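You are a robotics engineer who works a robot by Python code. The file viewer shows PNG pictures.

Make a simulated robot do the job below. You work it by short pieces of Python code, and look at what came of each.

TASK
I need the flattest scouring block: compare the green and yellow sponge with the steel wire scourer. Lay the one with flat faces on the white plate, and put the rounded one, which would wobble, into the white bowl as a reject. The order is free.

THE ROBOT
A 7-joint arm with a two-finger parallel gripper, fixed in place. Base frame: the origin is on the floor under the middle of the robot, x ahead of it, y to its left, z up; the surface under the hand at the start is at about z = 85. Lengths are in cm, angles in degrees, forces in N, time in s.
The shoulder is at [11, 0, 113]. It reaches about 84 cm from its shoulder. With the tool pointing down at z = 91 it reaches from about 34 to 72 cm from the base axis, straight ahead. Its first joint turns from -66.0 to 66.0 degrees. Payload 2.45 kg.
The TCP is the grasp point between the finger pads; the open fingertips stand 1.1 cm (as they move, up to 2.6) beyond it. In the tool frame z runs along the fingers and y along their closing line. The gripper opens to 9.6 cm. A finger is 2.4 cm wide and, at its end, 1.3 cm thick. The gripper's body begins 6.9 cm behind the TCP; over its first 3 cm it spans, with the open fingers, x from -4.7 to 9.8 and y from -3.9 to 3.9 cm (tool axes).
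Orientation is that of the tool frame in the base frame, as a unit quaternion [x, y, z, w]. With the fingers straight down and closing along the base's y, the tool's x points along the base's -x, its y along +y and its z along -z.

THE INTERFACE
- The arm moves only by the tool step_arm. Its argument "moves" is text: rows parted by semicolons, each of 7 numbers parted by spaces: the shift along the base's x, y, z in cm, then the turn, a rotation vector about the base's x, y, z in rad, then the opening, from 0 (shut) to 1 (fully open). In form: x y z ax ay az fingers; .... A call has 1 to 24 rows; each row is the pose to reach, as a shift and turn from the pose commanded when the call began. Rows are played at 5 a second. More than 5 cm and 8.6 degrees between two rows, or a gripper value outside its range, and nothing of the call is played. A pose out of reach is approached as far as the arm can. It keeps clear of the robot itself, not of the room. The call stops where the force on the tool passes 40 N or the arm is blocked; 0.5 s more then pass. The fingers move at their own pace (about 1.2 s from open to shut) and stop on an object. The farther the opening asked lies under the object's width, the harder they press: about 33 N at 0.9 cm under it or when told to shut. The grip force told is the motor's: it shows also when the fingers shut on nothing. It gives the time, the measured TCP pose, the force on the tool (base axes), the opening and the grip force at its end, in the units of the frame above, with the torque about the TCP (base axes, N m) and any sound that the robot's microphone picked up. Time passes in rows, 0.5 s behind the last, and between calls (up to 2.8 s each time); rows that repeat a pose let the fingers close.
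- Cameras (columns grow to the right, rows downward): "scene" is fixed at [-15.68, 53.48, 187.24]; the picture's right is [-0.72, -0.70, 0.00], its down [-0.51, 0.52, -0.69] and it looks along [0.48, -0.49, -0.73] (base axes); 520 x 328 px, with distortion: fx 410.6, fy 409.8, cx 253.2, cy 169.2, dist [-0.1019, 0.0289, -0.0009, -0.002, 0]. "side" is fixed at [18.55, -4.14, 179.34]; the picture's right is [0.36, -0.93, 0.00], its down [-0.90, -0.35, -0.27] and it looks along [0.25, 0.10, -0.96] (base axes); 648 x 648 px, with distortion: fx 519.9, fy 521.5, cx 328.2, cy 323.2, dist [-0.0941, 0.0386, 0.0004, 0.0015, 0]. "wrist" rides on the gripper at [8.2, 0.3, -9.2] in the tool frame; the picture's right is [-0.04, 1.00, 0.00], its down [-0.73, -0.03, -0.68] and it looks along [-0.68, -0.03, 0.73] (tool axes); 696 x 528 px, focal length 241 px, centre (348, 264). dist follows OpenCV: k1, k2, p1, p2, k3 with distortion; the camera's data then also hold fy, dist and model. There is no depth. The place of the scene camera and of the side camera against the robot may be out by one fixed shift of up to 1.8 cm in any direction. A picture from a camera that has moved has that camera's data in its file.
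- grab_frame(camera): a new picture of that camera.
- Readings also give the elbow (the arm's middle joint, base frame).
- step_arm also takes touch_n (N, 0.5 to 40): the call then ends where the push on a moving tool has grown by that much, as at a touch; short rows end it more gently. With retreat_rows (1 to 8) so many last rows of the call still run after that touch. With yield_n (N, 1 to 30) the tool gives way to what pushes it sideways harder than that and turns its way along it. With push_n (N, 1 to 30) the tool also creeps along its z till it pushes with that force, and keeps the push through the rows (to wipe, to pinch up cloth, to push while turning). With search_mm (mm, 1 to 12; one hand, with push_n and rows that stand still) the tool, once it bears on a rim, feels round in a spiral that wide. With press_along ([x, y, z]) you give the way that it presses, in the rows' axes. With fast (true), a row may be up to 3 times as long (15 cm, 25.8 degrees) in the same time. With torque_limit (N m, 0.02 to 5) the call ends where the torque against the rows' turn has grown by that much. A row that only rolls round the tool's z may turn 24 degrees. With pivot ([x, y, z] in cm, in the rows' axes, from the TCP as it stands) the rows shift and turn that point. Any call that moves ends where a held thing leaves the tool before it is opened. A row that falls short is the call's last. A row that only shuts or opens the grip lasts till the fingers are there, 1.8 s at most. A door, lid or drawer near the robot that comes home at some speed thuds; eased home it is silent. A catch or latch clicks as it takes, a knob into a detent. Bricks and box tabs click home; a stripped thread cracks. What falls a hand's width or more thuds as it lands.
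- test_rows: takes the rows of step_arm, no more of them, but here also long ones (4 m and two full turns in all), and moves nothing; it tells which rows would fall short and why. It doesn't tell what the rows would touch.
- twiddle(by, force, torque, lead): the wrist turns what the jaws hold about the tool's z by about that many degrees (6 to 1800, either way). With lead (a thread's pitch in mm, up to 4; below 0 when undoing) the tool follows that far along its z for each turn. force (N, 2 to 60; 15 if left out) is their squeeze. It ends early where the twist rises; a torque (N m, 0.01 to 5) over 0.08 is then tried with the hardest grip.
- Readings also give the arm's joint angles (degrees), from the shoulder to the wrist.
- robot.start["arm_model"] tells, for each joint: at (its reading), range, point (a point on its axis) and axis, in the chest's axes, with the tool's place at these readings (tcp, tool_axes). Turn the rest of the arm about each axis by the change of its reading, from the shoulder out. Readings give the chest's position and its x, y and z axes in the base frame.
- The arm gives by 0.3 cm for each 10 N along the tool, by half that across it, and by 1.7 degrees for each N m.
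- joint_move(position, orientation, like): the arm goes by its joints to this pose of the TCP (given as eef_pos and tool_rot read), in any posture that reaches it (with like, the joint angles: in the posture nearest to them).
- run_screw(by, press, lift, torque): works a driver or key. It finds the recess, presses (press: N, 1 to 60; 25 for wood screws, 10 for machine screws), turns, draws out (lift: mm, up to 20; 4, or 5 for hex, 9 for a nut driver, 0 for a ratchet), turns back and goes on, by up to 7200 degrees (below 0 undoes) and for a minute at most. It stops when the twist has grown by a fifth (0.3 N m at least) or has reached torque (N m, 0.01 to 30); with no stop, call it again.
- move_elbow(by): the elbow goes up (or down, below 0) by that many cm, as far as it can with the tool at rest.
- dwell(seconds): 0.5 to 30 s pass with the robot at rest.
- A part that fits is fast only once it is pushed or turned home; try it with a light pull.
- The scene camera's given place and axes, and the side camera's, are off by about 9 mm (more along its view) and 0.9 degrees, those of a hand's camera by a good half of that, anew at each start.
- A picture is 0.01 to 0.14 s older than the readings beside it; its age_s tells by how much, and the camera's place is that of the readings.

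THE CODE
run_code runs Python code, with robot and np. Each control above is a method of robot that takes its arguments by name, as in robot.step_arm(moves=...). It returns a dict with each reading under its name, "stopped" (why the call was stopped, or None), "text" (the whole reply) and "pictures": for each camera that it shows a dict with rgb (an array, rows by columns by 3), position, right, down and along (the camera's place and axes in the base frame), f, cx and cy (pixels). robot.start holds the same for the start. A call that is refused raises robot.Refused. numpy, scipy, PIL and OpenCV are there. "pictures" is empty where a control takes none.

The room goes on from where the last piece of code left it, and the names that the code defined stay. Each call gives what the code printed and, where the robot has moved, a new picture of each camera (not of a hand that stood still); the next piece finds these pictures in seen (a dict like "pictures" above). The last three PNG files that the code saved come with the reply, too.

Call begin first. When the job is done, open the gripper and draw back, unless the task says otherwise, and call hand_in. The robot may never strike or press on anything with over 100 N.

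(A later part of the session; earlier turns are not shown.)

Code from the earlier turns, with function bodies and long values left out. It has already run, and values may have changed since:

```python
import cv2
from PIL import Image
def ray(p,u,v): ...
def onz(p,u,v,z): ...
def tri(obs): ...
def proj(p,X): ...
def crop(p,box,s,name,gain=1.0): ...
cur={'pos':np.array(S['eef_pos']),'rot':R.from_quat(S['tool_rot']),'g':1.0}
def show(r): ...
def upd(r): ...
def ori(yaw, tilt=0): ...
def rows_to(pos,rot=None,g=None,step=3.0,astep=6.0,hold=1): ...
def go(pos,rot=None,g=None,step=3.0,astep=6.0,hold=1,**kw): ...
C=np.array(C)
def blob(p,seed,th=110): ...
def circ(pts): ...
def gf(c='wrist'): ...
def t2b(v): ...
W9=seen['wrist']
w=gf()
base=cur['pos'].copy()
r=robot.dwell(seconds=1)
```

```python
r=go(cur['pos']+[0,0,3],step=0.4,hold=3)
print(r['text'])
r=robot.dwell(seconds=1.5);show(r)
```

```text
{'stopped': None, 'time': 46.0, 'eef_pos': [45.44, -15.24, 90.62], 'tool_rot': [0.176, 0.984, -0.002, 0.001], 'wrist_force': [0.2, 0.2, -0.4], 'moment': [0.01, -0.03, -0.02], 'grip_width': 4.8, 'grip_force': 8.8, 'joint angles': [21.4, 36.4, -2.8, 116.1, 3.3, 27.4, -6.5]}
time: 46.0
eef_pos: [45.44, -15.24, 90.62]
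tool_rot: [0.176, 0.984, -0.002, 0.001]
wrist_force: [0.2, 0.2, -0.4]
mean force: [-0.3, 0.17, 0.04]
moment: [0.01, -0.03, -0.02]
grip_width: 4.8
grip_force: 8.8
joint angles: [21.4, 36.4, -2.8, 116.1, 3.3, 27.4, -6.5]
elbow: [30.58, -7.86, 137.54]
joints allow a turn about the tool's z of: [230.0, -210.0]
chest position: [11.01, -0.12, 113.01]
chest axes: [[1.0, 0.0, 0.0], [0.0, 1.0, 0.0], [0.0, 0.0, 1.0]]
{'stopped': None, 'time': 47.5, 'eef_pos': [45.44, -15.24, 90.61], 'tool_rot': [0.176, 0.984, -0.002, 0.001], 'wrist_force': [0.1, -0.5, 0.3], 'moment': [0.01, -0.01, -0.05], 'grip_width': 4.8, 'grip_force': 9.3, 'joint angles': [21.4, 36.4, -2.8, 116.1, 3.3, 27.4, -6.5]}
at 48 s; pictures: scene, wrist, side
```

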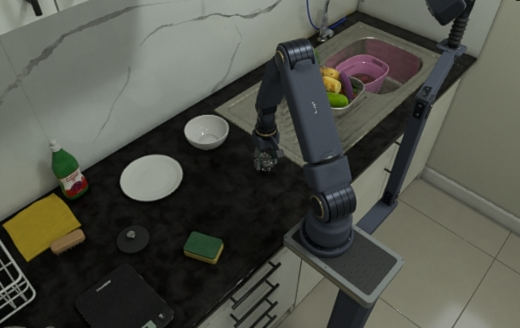

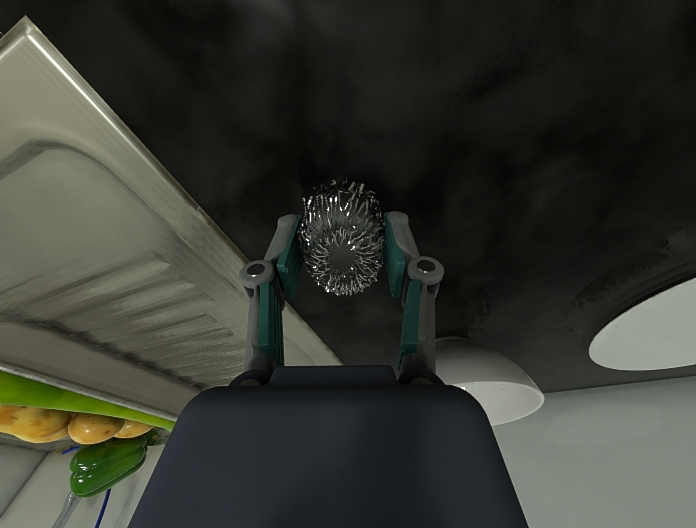

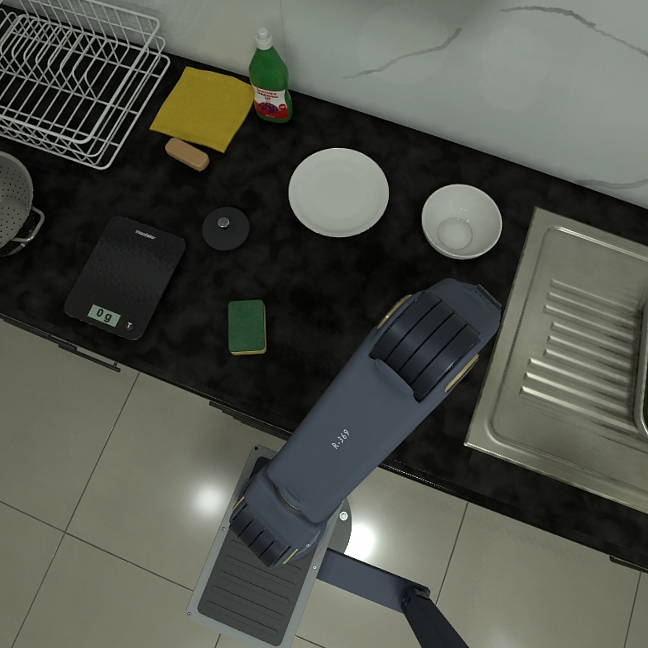

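```python
for z in (98,93,89):
    print(z,robot.test_rows(moves=rows_to([69.3,-11.2,z],ori(-10))[0])['text'])
r=go([47,-15,98.5],ori(-18),step=1.2,hold=0)
if not r['stopped']:
    r=go([62,-12.3,98.5],ori(-10),step=1.5,hold=2)
```

```text
98 every row is in reach
93 every row is in reach
89 every row is in reach
{'stopped': None, 'time': 49.3, 'eef_pos': [46.9, -14.97, 98.44], 'tool_rot': [0.155, 0.988, 0.0, 0.0], 'wrist_force': [-0.5, -0.1, -0.4], 'moment': [0.03, -0.05, 0.04], 'grip_width': 4.8, 'grip_force': 8.7, 'joint angles': [20.2, 26.8, -3.0, 111.7, 2.0, 41.6, -6.5]}
{'stopped': None, 'time': 52.0, 'eef_pos': [62.06, -12.16, 98.4], 'tool_rot': [0.086, 0.996, 0.002, 0.002], 'wrist_force': [-0.4, -0.7, -0.2], 'moment': [-0.04, -0.01, -0.01], 'grip_width': 4.8, 'grip_force': 9.3, 'joint angles': [13.2, 46.9, -0.5, 74.0, 0.6, 58.9, -4.0]}
at 52 s; pictures: scene, wrist, side
```

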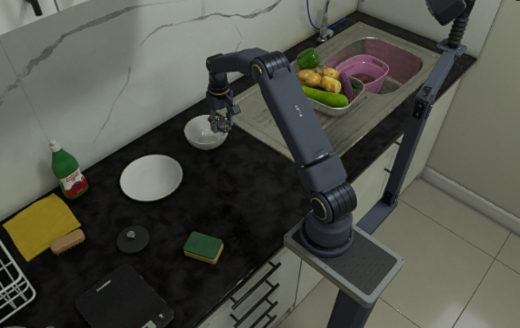

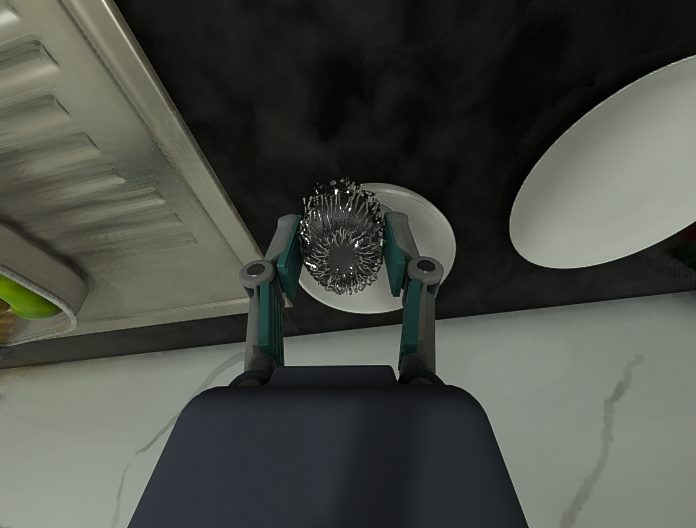

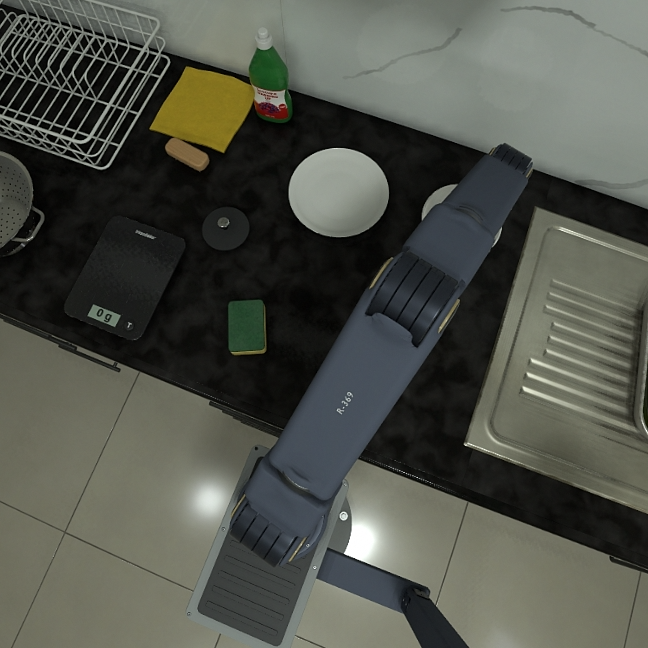

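```python
def overlay(p,circles,name,box=(180,100,520,400),s=3,pts=()):
    im=cv2.resize(np.clip(p['rgb'][box[1]:box[3],box[0]:box[2]]*1.3,0,255).astype(np.uint8),None,fx=s,fy=s,interpolation=cv2.INTER_CUBIC)
    for (x,y,z,rad) in circles:
        t=np.linspace(0,2*np.pi,60)
        for u,v in proj(p,np.c_[x+rad*np.cos(t),y+rad*np.sin(t),z+0*t]):
            cv2.circle(im,(int((u-box[0]+.5)*s),int((v-box[1]+.5)*s)),2,(255,0,0),-1)
    for X in pts:
        u,v=proj(p,X)[0];cv2.circle(im,(int((u-box[0]+.5)*s),int((v-box[1]+.5)*s)),4,(0,0,255),-1)
    Image.fromarray(im).save(name)
overlay(seen['wrist'],[(69.3,-11.4,91.5,7.45)],'a.png')
r=go([69.2,-11.2,97],ori(-10),step=1.2,hold=3)
overlay(gf(),[(69.3,-11.4,91.5,7.45)],'b.png')
```

```text
{'stopped': None, 'time': 54.1, 'eef_pos': [69.22, -11.22, 97.13], 'tool_rot': [0.087, 0.996, 0.002, -0.001], 'wrist_force': [-0.4, 0.5, 0.0], 'moment': [0.02, 0.01, 0.01], 'grip_width': 4.8, 'grip_force': 9.1, 'joint angles': [10.8, 63.5, -0.5, 43.8, 0.7, 72.8, -1.3]}
at 54 s; pictures: scene, wrist, side, a.png, b.png
```

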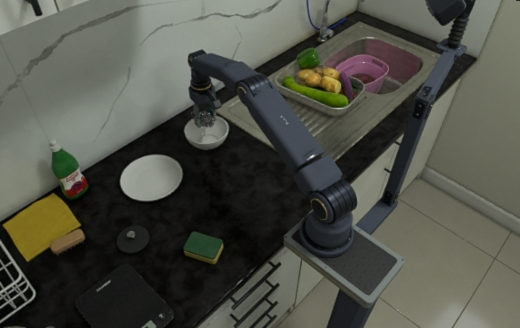

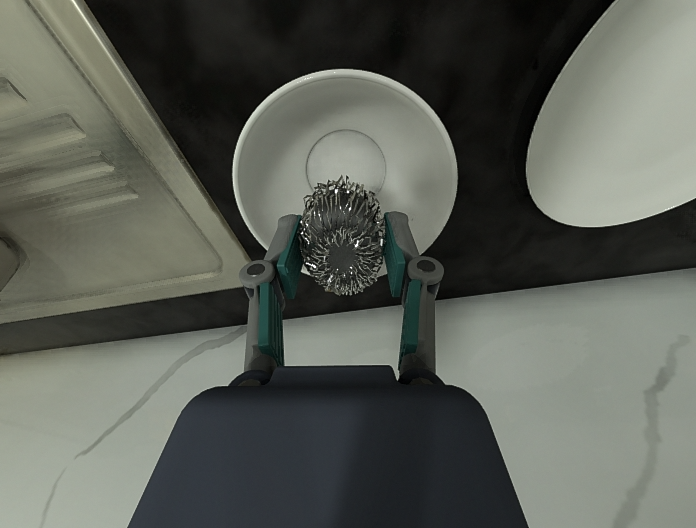

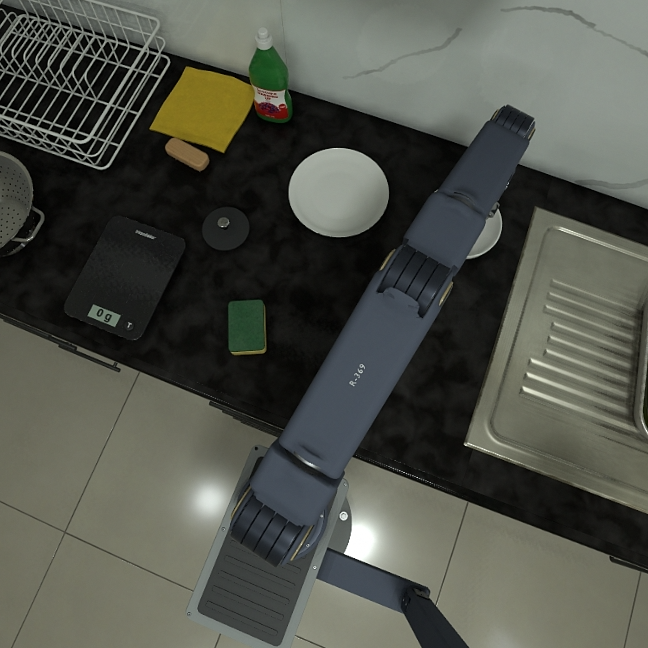

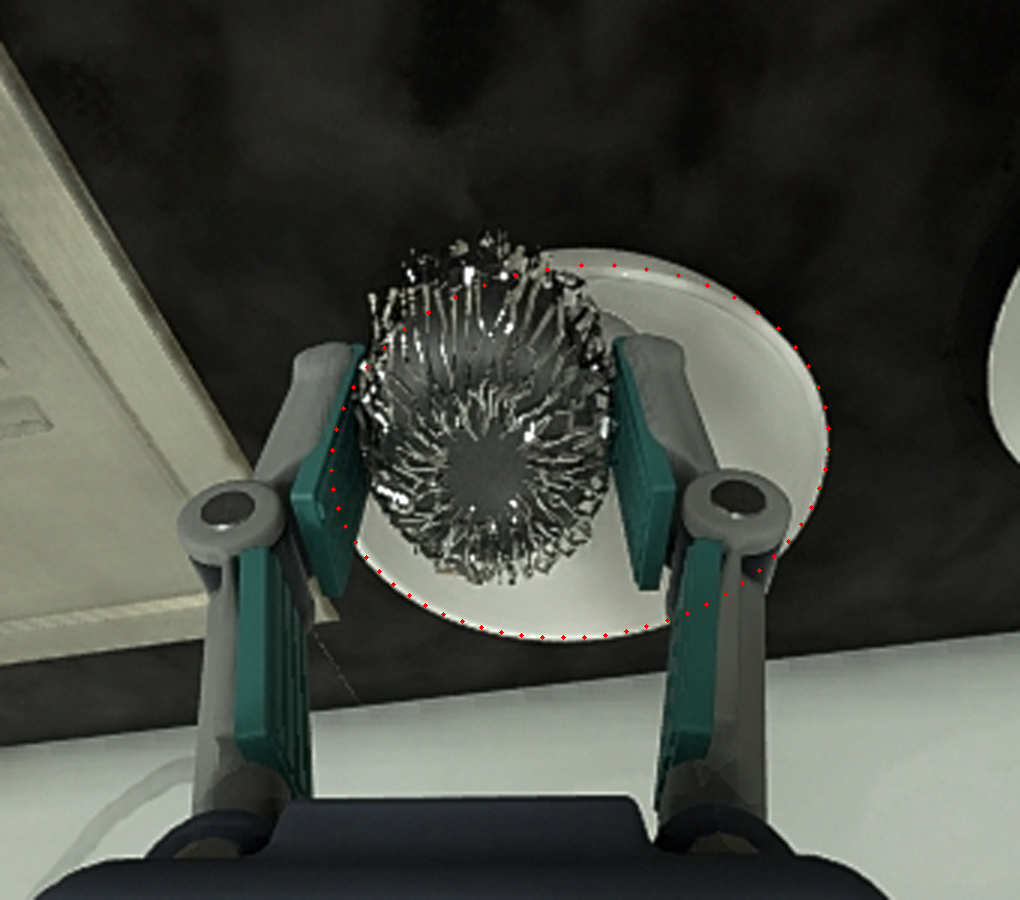

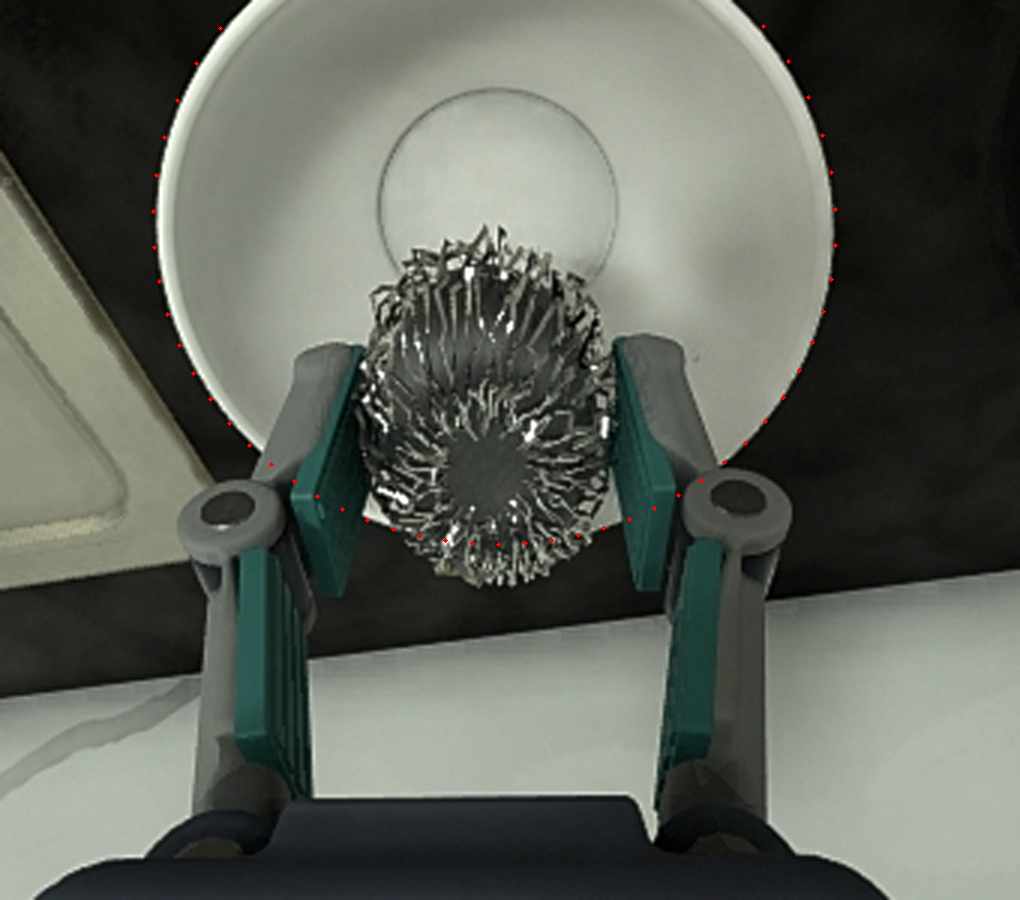

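```python
r=go([69.25,-11.15,92],ori(-10),step=1.2,hold=0,touch_n=2.5)
if not r['stopped']:
    r=go([69.25,-11.15,89.2],ori(-10),step=0.35,hold=2,touch_n=2)
print(r['text'])
```

```text
{'stopped': None, 'time': 56.5, 'eef_pos': [69.23, -11.19, 91.87], 'tool_rot': [0.087, 0.996, -0.001, -0.003], 'wrist_force': [0.1, -0.5, -0.5], 'moment': [0.0, 0.02, 0.04], 'grip_width': 4.8, 'grip_force': 9.0, 'joint angles': [10.6, 67.9, -0.7, 44.8, 0.5, 67.6, -1.0]}
{'stopped': None, 'time': 58.7, 'eef_pos': [69.19, -11.21, 89.14], 'tool_rot': [0.088, 0.996, 0.0, 0.003], 'wrist_force': [-0.5, 0.0, -0.5], 'moment': [-0.03, -0.01, 0.0], 'grip_width': 4.8, 'grip_force': 8.4, 'joint angles': [10.6, 69.8, -0.6, 46.5, 0.6, 63.5, -1.1]}
time: 58.7
eef_pos: [69.19, -11.21, 89.14]
tool_rot: [0.088, 0.996, 0.0, 0.003]
wrist_force: [-0.5, 0.0, -0.5]
mean force: [-0.12, -0.16, -0.31]
moment: [-0.03, -0.01, 0.0]
grip_width: 4.8
grip_force: 8.4
joint angles: [10.6, 69.8, -0.6, 46.5, 0.6, 63.5, -1.1]
elbow: [41.85, -5.52, 121.52]
joints allow a turn about the tool's z of: [190.0, -190.0]
chest position: [11.01, -0.12, 113.01]
chest axes: [[1.0, 0.0, 0.0], [0.0, 1.0, 0.0], [0.0, 0.0, 1.0]]
at 59 s; pictures: scene, wrist, side
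```

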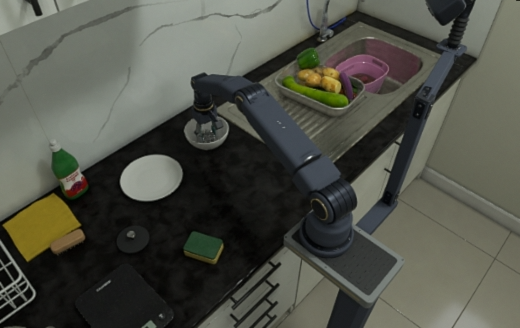

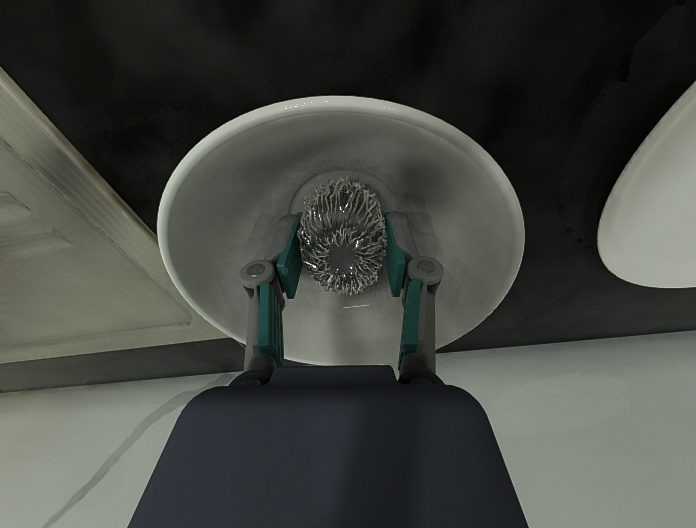

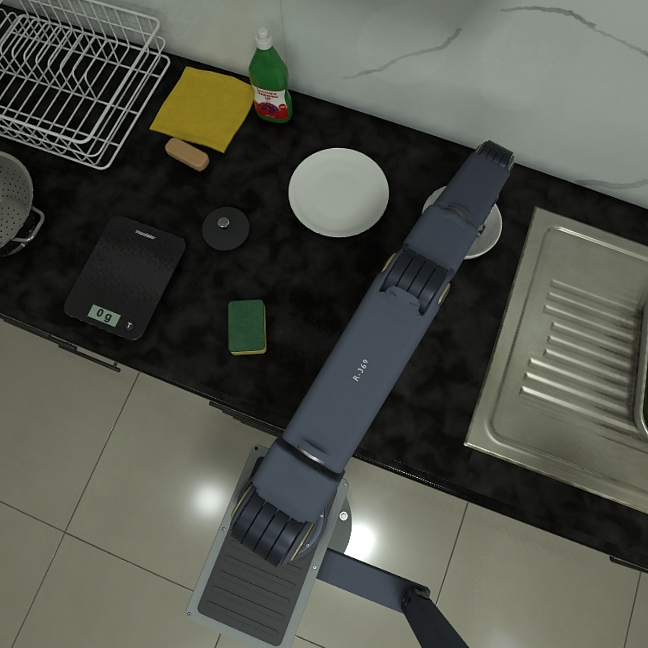

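```python
r=go(cur['pos'],g=0.6,hold=3)
r=go(cur['pos']+[0,0,0.1],g=0.68,hold=3)
if np.linalg.norm(r['wrist_force'])<2.5:
    r=go(cur['pos']+[0,0,0.3],g=0.76,hold=3)
```

```text
{'stopped': None, 'time': 60.1, 'eef_pos': [69.19, -11.21, 89.14], 'tool_rot': [0.088, 0.996, 0.0, 0.003], 'wrist_force': [0.2, -0.6, 0.1], 'moment': [0.07, 0.0, 0.03], 'grip_width': 5.94, 'grip_force': 2.6, 'joint angles': [10.6, 69.8, -0.6, 46.5, 0.6, 63.4, -1.1]}
{'stopped': None, 'time': 61.0, 'eef_pos': [69.22, -11.26, 89.37], 'tool_rot': [0.088, 0.996, 0.0, 0.003], 'wrist_force': [-0.7, -0.4, 0.6], 'moment': [-0.01, -0.02, -0.03], 'grip_width': 6.61, 'grip_force': 0.8, 'joint angles': [10.6, 69.7, -0.7, 46.5, 0.6, 63.5, -1.1]}
{'stopped': None, 'time': 61.9, 'eef_pos': [69.28, -11.15, 89.57], 'tool_rot': [0.088, 0.996, 0.0, 0.003], 'wrist_force': [-0.2, 0.9, -0.7], 'moment': [0.0, 0.0, -0.02], 'grip_width': 7.27, 'grip_force': 0.1, 'joint angles': [10.6, 69.5, -0.7, 46.2, 0.6, 64.0, -1.0]}
at 62 s; pictures: scene, wrist, side
```

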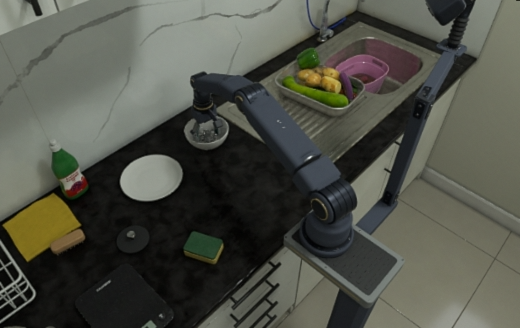

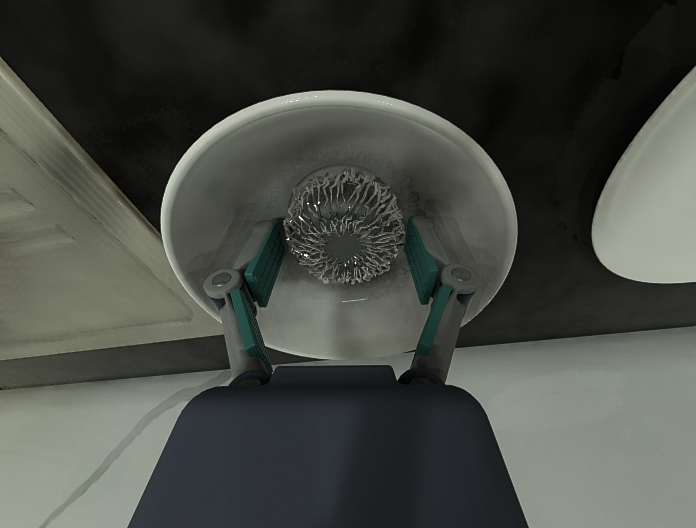

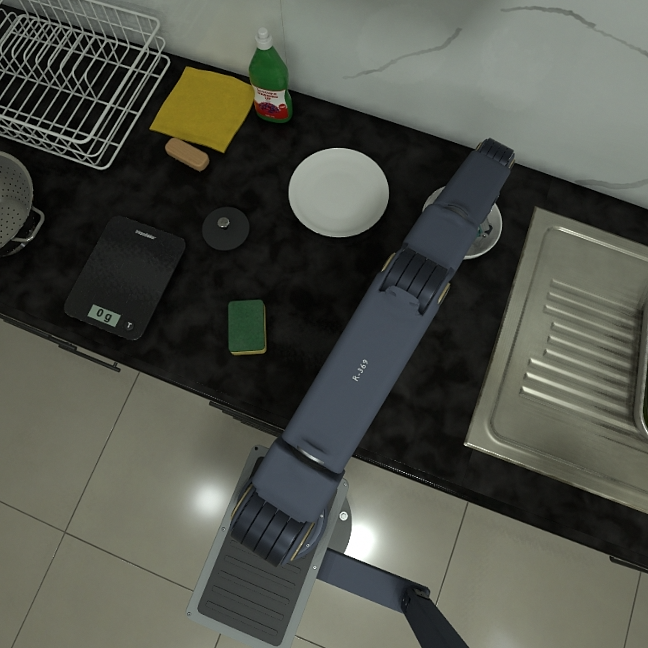

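```python
r=go([69.2,-11.2,98],ori(-10),step=1.0,hold=1)
crop(gf(),(180,40,520,340),3,'a.png',1.3)
r=go([60,-8,101],ori(-3),g=1.0,step=2.5,hold=0)
r=go([37.6,19.2,97],ori(24),step=2.5,hold=3)
```

```text
{'stopped': None, 'time': 64.1, 'eef_pos': [69.25, -11.19, 98.07], 'tool_rot': [0.087, 0.996, 0.002, 0.0], 'wrist_force': [1.1, 0.2, 0.0], 'moment': [-0.01, 0.02, 0.02], 'grip_width': 7.27, 'grip_force': 0.0, 'joint angles': [10.8, 62.7, -0.6, 43.2, 0.7, 74.1, -1.2]}
{'stopped': None, 'time': 65.6, 'eef_pos': [59.83, -8.22, 101.06], 'tool_rot': [0.028, 1.0, -0.002, 0.0], 'wrist_force': [-0.2, 0.5, 0.1], 'moment': [0.0, 0.03, -0.01], 'grip_width': 9.61, 'grip_force': 0.0, 'joint angles': [9.7, 39.9, 0.6, 81.9, -0.7, 58.1, -5.7]}
{'stopped': None, 'time': 69.3, 'eef_pos': [37.49, 19.39, 97.06], 'tool_rot': [-0.207, 0.978, -0.002, -0.001], 'wrist_force': [-0.7, 0.9, -1.2], 'moment': [-0.04, 0.03, 0.02], 'grip_width': 9.61, 'grip_force': 0.0, 'joint angles': [-26.5, 21.5, 11.2, 125.5, -7.9, 33.8, 19.6]}
at 69 s; pictures: scene, wrist, side, a.png
```

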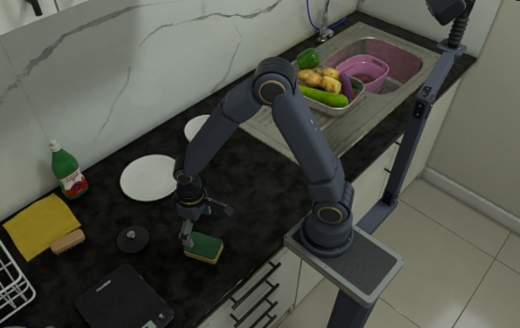

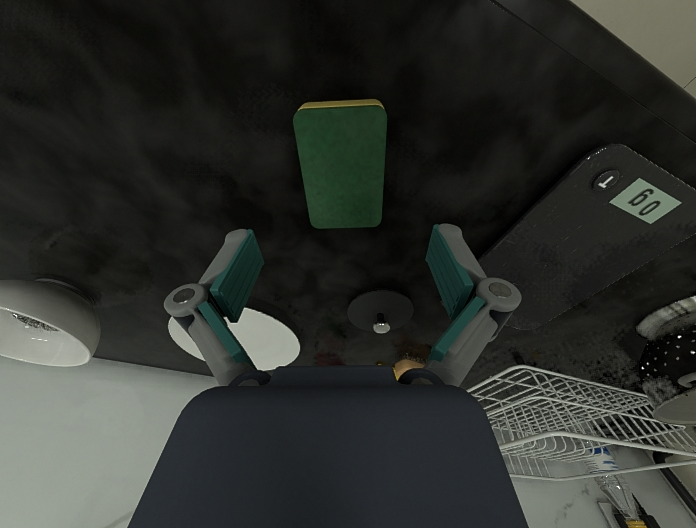

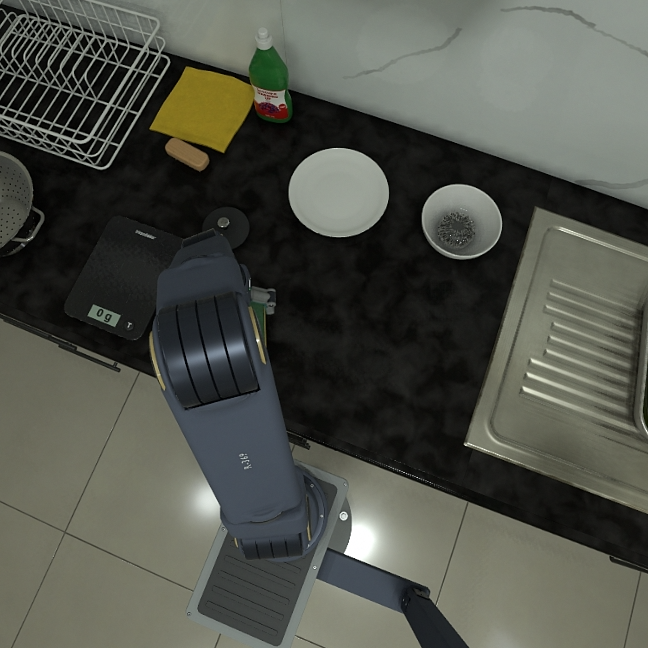

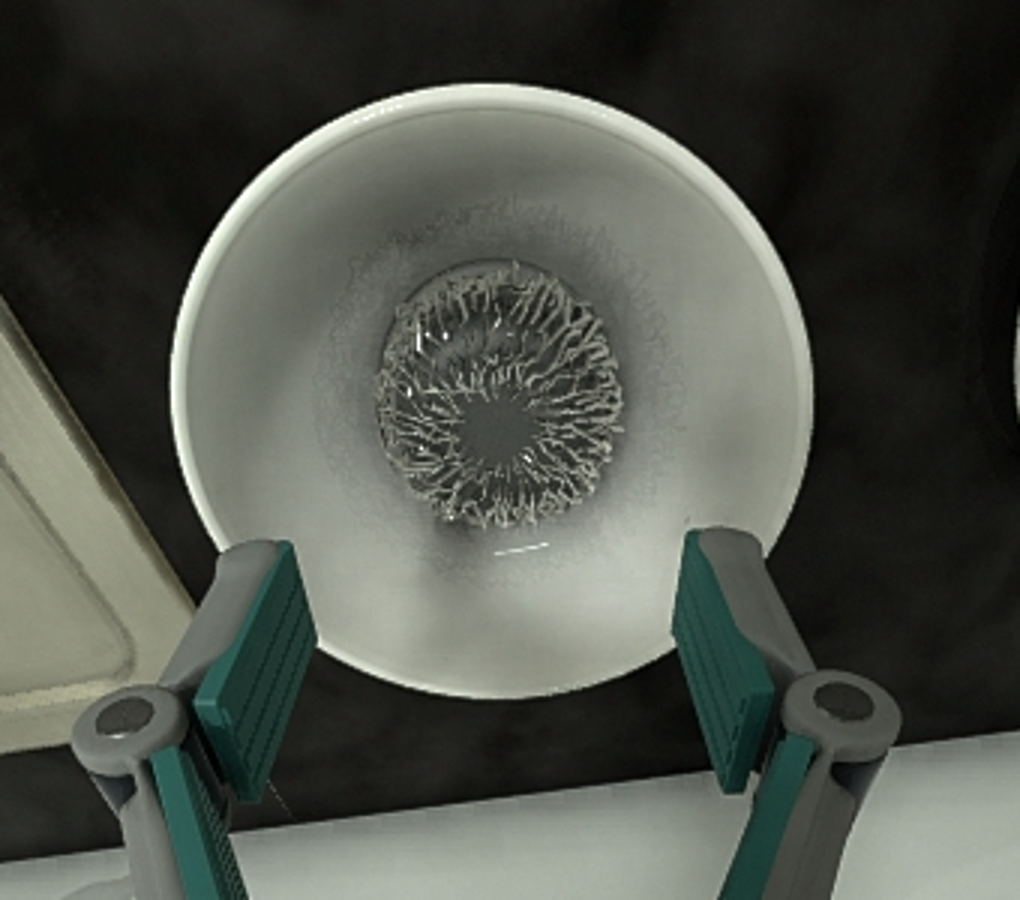

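```python
w=seen['wrist']
Q=np.array([onz(w,u,v,87.2) for u,v in [(292,110),(387,104),(381,227),(311,229)]]);print(Q,Q.mean(0))
print(robot.test_rows(moves=rows_to([37.5,19.25,87.6],ori(24))[0])['text'])
r=go([37.5,19.25,91],ori(24),step=1.5,hold=4)
overlay(gf(),[],'a.png',pts=list(C))
```

```text
[[34.51 14.09 87.2 ]
 [31.81 19.92 87.2 ]
 [40.72 24.01 87.2 ]
 [43.42 17.94 87.2 ]] [37.62 18.99 87.2 ]
every row is in reach
{'stopped': None, 'time': 71.2, 'eef_pos': [37.73, 19.16, 90.91], 'tool_rot': [-0.208, 0.978, 0.002, -0.001], 'wrist_force': [-0.3, -0.1, -0.2], 'moment': [0.03, -0.02, -0.02], 'grip_width': 9.61, 'grip_force': 0.1, 'joint angles': [-28.3, 31.4, 8.5, 126.8, -10.8, 22.4, 21.6]}
at 71 s; pictures: scene, wrist, side, a.png
```

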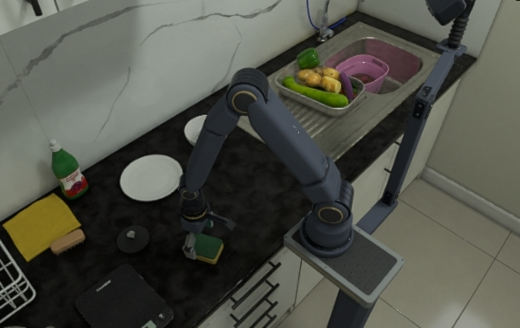

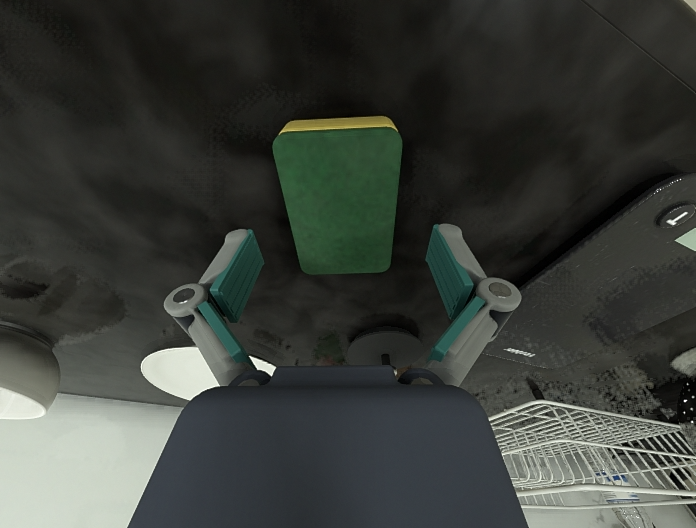

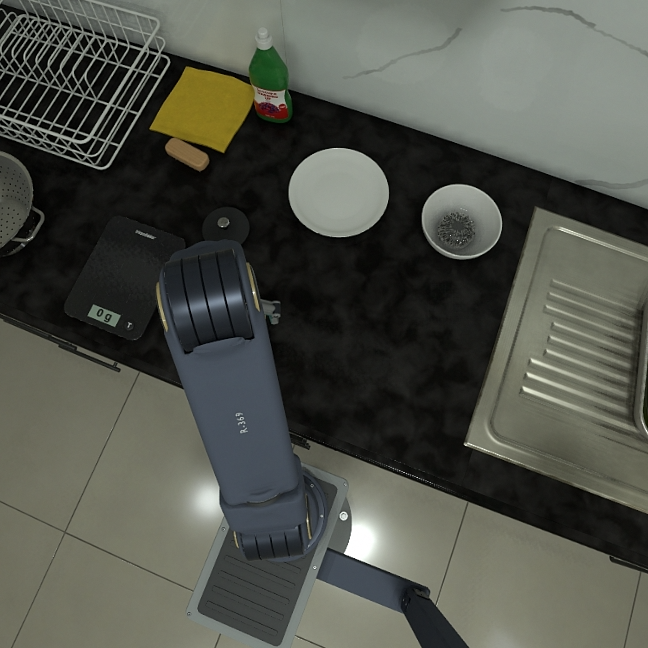

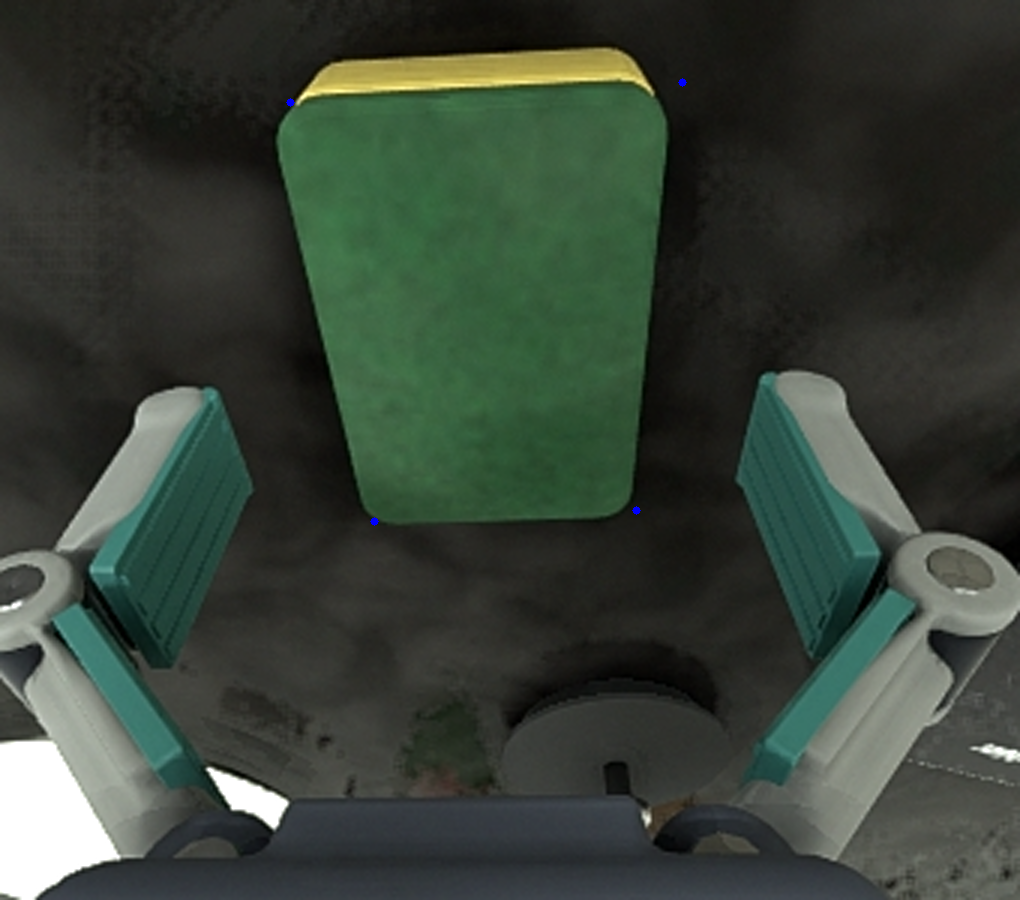

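```python
r=go([37.65,19.15,87.6],ori(24),step=0.8,hold=2,touch_n=3)
if not r['stopped']:
    base=cur['pos'].copy()
    for g,dz in ((0.72,0.05),(0.62,0.15),(0.54,0.25)):
        r=go(base+[0,0,dz],g=g,hold=4)
        if r['grip_force']>9: break
    r=robot.dwell(seconds=0.7);show(r)
```

```text
{'stopped': None, 'time': 73.1, 'eef_pos': [37.61, 19.22, 87.64], 'tool_rot': [-0.207, 0.978, -0.001, 0.001], 'wrist_force': [-0.4, -0.2, -1.1], 'moment': [0.02, 0.01, -0.02], 'grip_width': 9.61, 'grip_force': 0.0, 'joint angles': [-31.1, 37.2, 5.6, 126.4, -12.3, 16.8, 23.3]}
{'stopped': None, 'time': 74.9, 'eef_pos': [37.61, 19.22, 87.64], 'tool_rot': [-0.207, 0.978, -0.001, 0.001], 'wrist_force': [-0.1, 0.1, 0.7], 'moment': [-0.03, 0.02, 0.0], 'grip_width': 6.87, 'grip_force': 0.0, 'joint angles': [-31.1, 37.2, 5.6, 126.4, -12.3, 16.8, 23.3]}
{'stopped': None, 'time': 76.0, 'eef_pos': [37.63, 19.2, 87.81], 'tool_rot': [-0.207, 0.978, -0.001, 0.001], 'wrist_force': [-0.1, 0.0, 1.4], 'moment': [0.01, 0.02, 0.03], 'grip_width': 5.89, 'grip_force': 4.3, 'joint angles': [-31.0, 36.8, 5.7, 126.5, -12.2, 17.1, 23.3]}
{'stopped': None, 'time': 77.4, 'eef_pos': [37.48, 19.33, 87.87], 'tool_rot': [-0.207, 0.978, -0.001, 0.002], 'wrist_force': [0.1, -0.2, 0.4], 'moment': [0.01, 0.02, 0.04], 'grip_width': 5.32, 'grip_force': 5.2, 'joint angles': [-31.2, 36.7, 5.7, 126.5, -12.2, 17.2, 23.4]}
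{'stopped': None, 'time': 78.1, 'eef_pos': [37.48, 19.33, 87.87], 'tool_rot': [-0.207, 0.978, -0.001, 0.002], 'wrist_force': [-0.3, 0.0, 0.6], 'moment': [0.03, 0.01, -0.02], 'grip_width': 5.32, 'grip_force': 4.7, 'joint angles': [-31.2, 36.7, 5.7, 126.5, -12.2, 17.2, 23.4]}
at 78 s; pictures: scene, wrist, side
```

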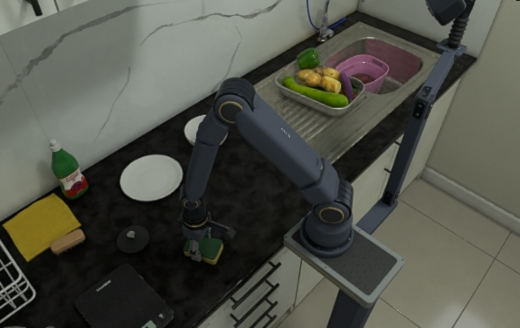

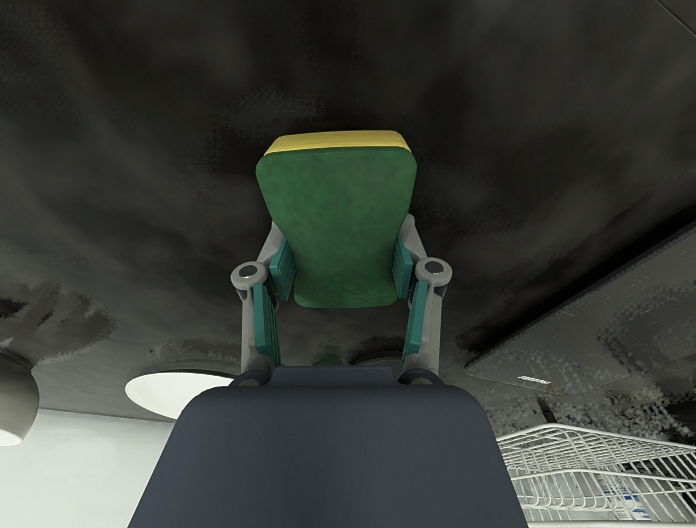

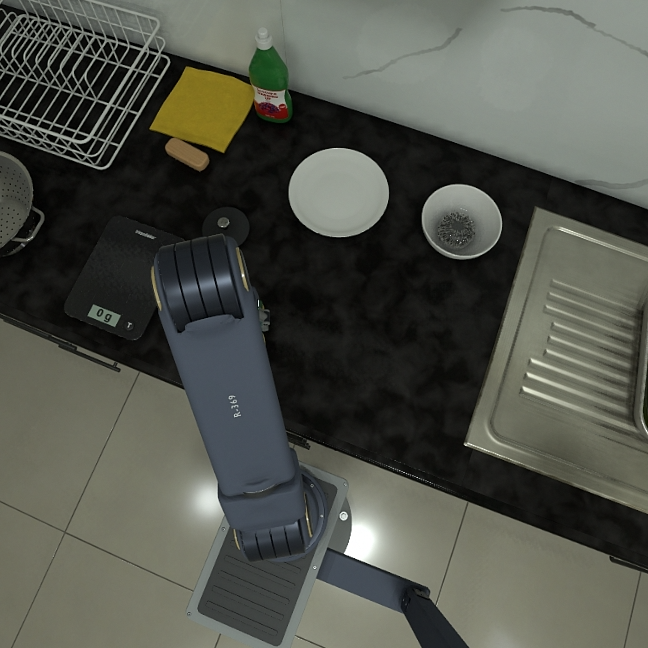

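```python
r=go(cur['pos']+[0,0,0.05],g=0.48,hold=4)
r=go(cur['pos']+[0,0,3],step=0.4,hold=3)
r=robot.dwell(seconds=1);show(r)
```

```text
{'stopped': None, 'time': 79.7, 'eef_pos': [37.49, 19.33, 87.92], 'tool_rot': [-0.207, 0.978, -0.001, 0.002], 'wrist_force': [0.1, -0.9, 1.9], 'moment': [-0.03, 0.03, 0.02], 'grip_width': 4.72, 'grip_force': 6.8, 'joint angles': [-31.2, 36.6, 5.7, 126.5, -12.2, 17.3, 23.4]}
{'stopped': None, 'time': 82.0, 'eef_pos': [37.6, 19.24, 91.1], 'tool_rot': [-0.207, 0.978, -0.001, 0.002], 'wrist_force': [0.1, 0.3, 0.4], 'moment': [0.0, 0.02, 0.02], 'grip_width': 4.72, 'grip_force': 6.7, 'joint angles': [-29.6, 31.3, 7.6, 126.9, -11.0, 22.3, 22.2]}
{'stopped': None, 'time': 83.0, 'eef_pos': [37.6, 19.23, 91.09], 'tool_rot': [-0.207, 0.978, -0.001, 0.002], 'wrist_force': [0.2, 0.4, -0.3], 'moment': [0.01, 0.01, 0.01], 'grip_width': 4.72, 'grip_force': 6.5, 'joint angles': [-29.6, 31.3, 7.6, 126.9, -11.0, 22.3, 22.2]}
at 83 s; pictures: scene, wrist, side
```

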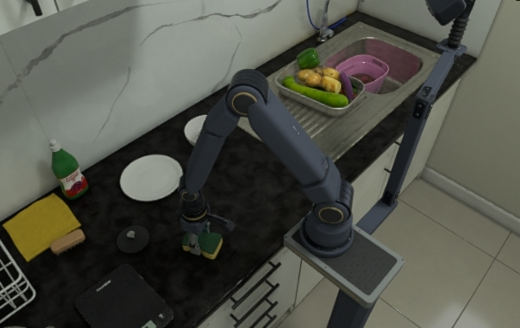

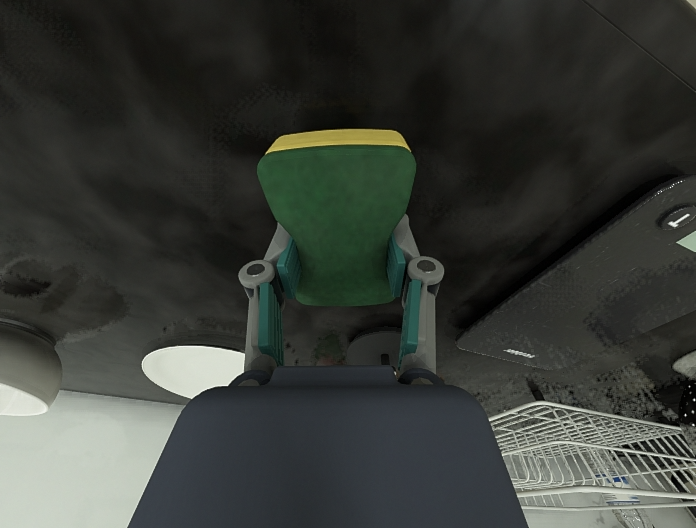

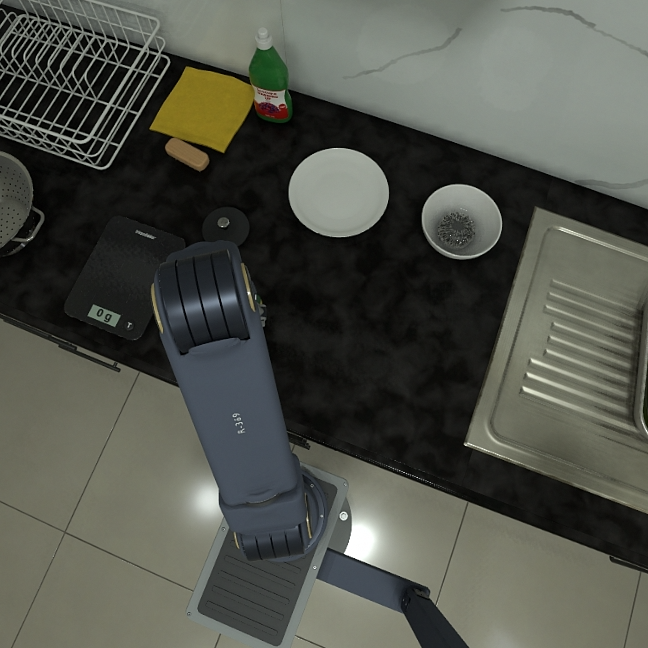

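```python
print(robot.test_rows(moves=rows_to([69.5,13.2,88],ori(14))[0])['text'])
r=go([41,18,95],ori(22),step=1.2,hold=0)
if not r['stopped']:
    r=go([69.5,13.2,94.5],ori(14),step=1.6,hold=3)
overlay(gf(),[(69.5,13.0,86.6,9.95)],'a.png',box=(140,40,560,380),s=2)
```

```text
every row is in reach
{'stopped': None, 'time': 84.5, 'eef_pos': [40.85, 17.86, 94.89], 'tool_rot': [-0.191, 0.982, -0.002, -0.002], 'wrist_force': [-0.8, 0.0, 0.3], 'moment': [0.01, 0.0, 0.02], 'grip_width': 4.72, 'grip_force': 5.7, 'joint angles': [-22.9, 27.2, 9.6, 121.5, -8.5, 32.1, 16.6]}
{'stopped': None, 'time': 89.0, 'eef_pos': [69.35, 13.3, 94.47], 'tool_rot': [-0.124, 0.992, -0.001, 0.002], 'wrist_force': [-0.7, 0.4, -0.4], 'moment': [0.04, 0.0, -0.01], 'grip_width': 4.72, 'grip_force': 5.6, 'joint angles': [-10.5, 67.0, 6.9, 42.0, -6.8, 71.1, 1.1]}
at 89 s; pictures: scene, wrist, side, a.png
```

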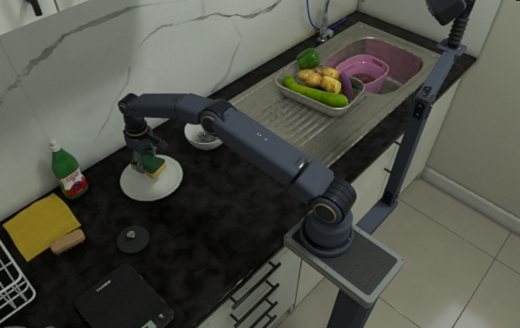

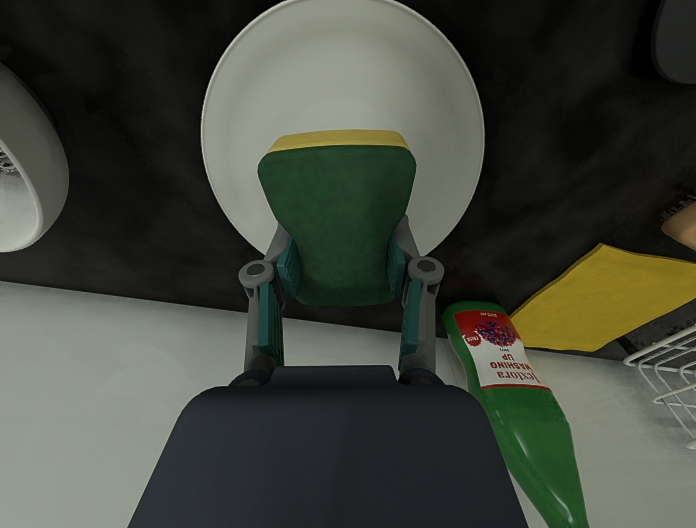

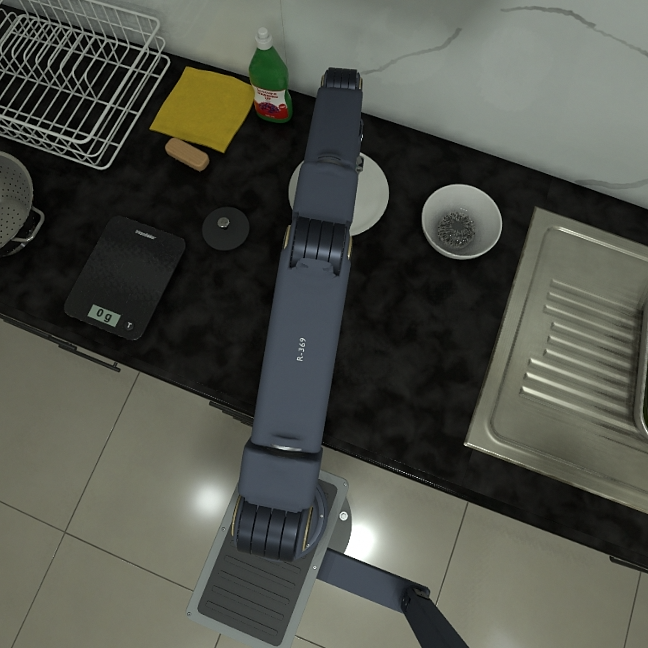

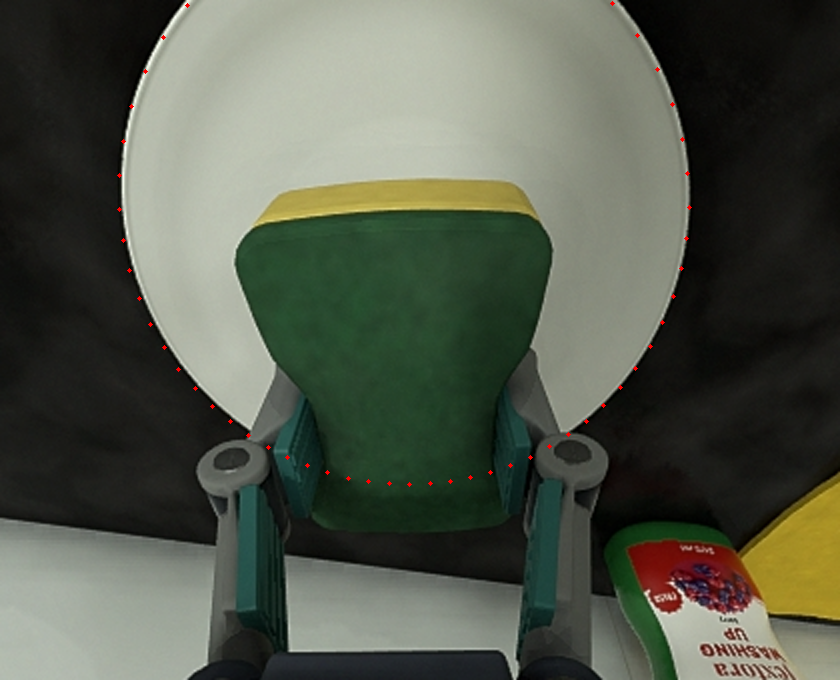

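```python
r=go([69.4,13.2,90.3],ori(14),step=1.0,hold=0,touch_n=2.5)
if not r['stopped']:
    r=go([69.4,13.2,88.1],ori(14),step=0.15,hold=2,touch_n=1.8)
print(r['text'])
r=robot.dwell(seconds=0.7);print(r['text'])
```

```text
{'stopped': None, 'time': 91.1, 'eef_pos': [69.66, 13.23, 90.15], 'tool_rot': [-0.124, 0.992, 0.003, 0.0], 'wrist_force': [0.5, 0.9, 0.7], 'moment': [0.01, 0.0, 0.01], 'grip_width': 4.72, 'grip_force': 6.2, 'joint angles': [-10.3, 71.9, 6.9, 40.1, -6.7, 68.3, 0.7]}
{'stopped': "stopped in row 14: the force on the tool changed by as much as was asked; the commanded pose now lies on the row's line, as far along as the tool got", 'time': 94.3, 'eef_pos': [69.52, 13.3, 88.62], 'tool_rot': [-0.12, 0.993, 0.003, 0.0], 'wrist_force': [0.1, -0.5, 1.4], 'moment': [-0.01, -0.02, 0.03], 'grip_width': 4.72, 'grip_force': 6.3, 'joint angles': [-10.4, 73.2, 6.7, 40.7, -6.7, 66.4, 1.2]}
time: 94.3
eef_pos: [69.52, 13.3, 88.62]
tool_rot: [-0.12, 0.993, 0.003, 0.0]
wrist_force: [0.1, -0.5, 1.4]
moment: [-0.01, -0.02, 0.03]
grip_width: 4.72
grip_force: 6.3
joint angles: [-10.4, 73.2, 6.7, 40.7, -6.7, 66.4, 1.2]
elbow: [41.95, 5.86, 119.67]
joints allow a turn about the tool's z of: [180.0, -180.0]
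chest position: [11.01, -0.12, 113.01]
chest axes: [[1.0, 0.0, 0.0], [0.0, 1.0, 0.0], [0.0, 0.0, 1.0]]
stopped in row 14: the force on the tool changed by as much as was asked; the commanded pose now lies on the row's line, as far along as the tool got
time: 95.0
eef_pos: [69.52, 13.3, 88.62]
tool_rot: [-0.12, 0.993, 0.003, 0.0]
wrist_force: [0.5, 0.1, 1.0]
mean force: [0.29, -0.01, 0.96]
moment: [-0.02, 0.01, -0.01]
grip_width: 4.72
grip_force: 6.2
joint angles: [-10.4, 73.2, 6.7, 40.7, -6.7, 66.4, 1.2]
elbow: [41.95, 5.86, 119.67]
chest position: [11.01, -0.12, 113.01]
chest axes: [[1.0, 0.0, 0.0], [0.0, 1.0, 0.0], [0.0, 0.0, 1.0]]
at 95 s; pictures: scene, wrist, side
```

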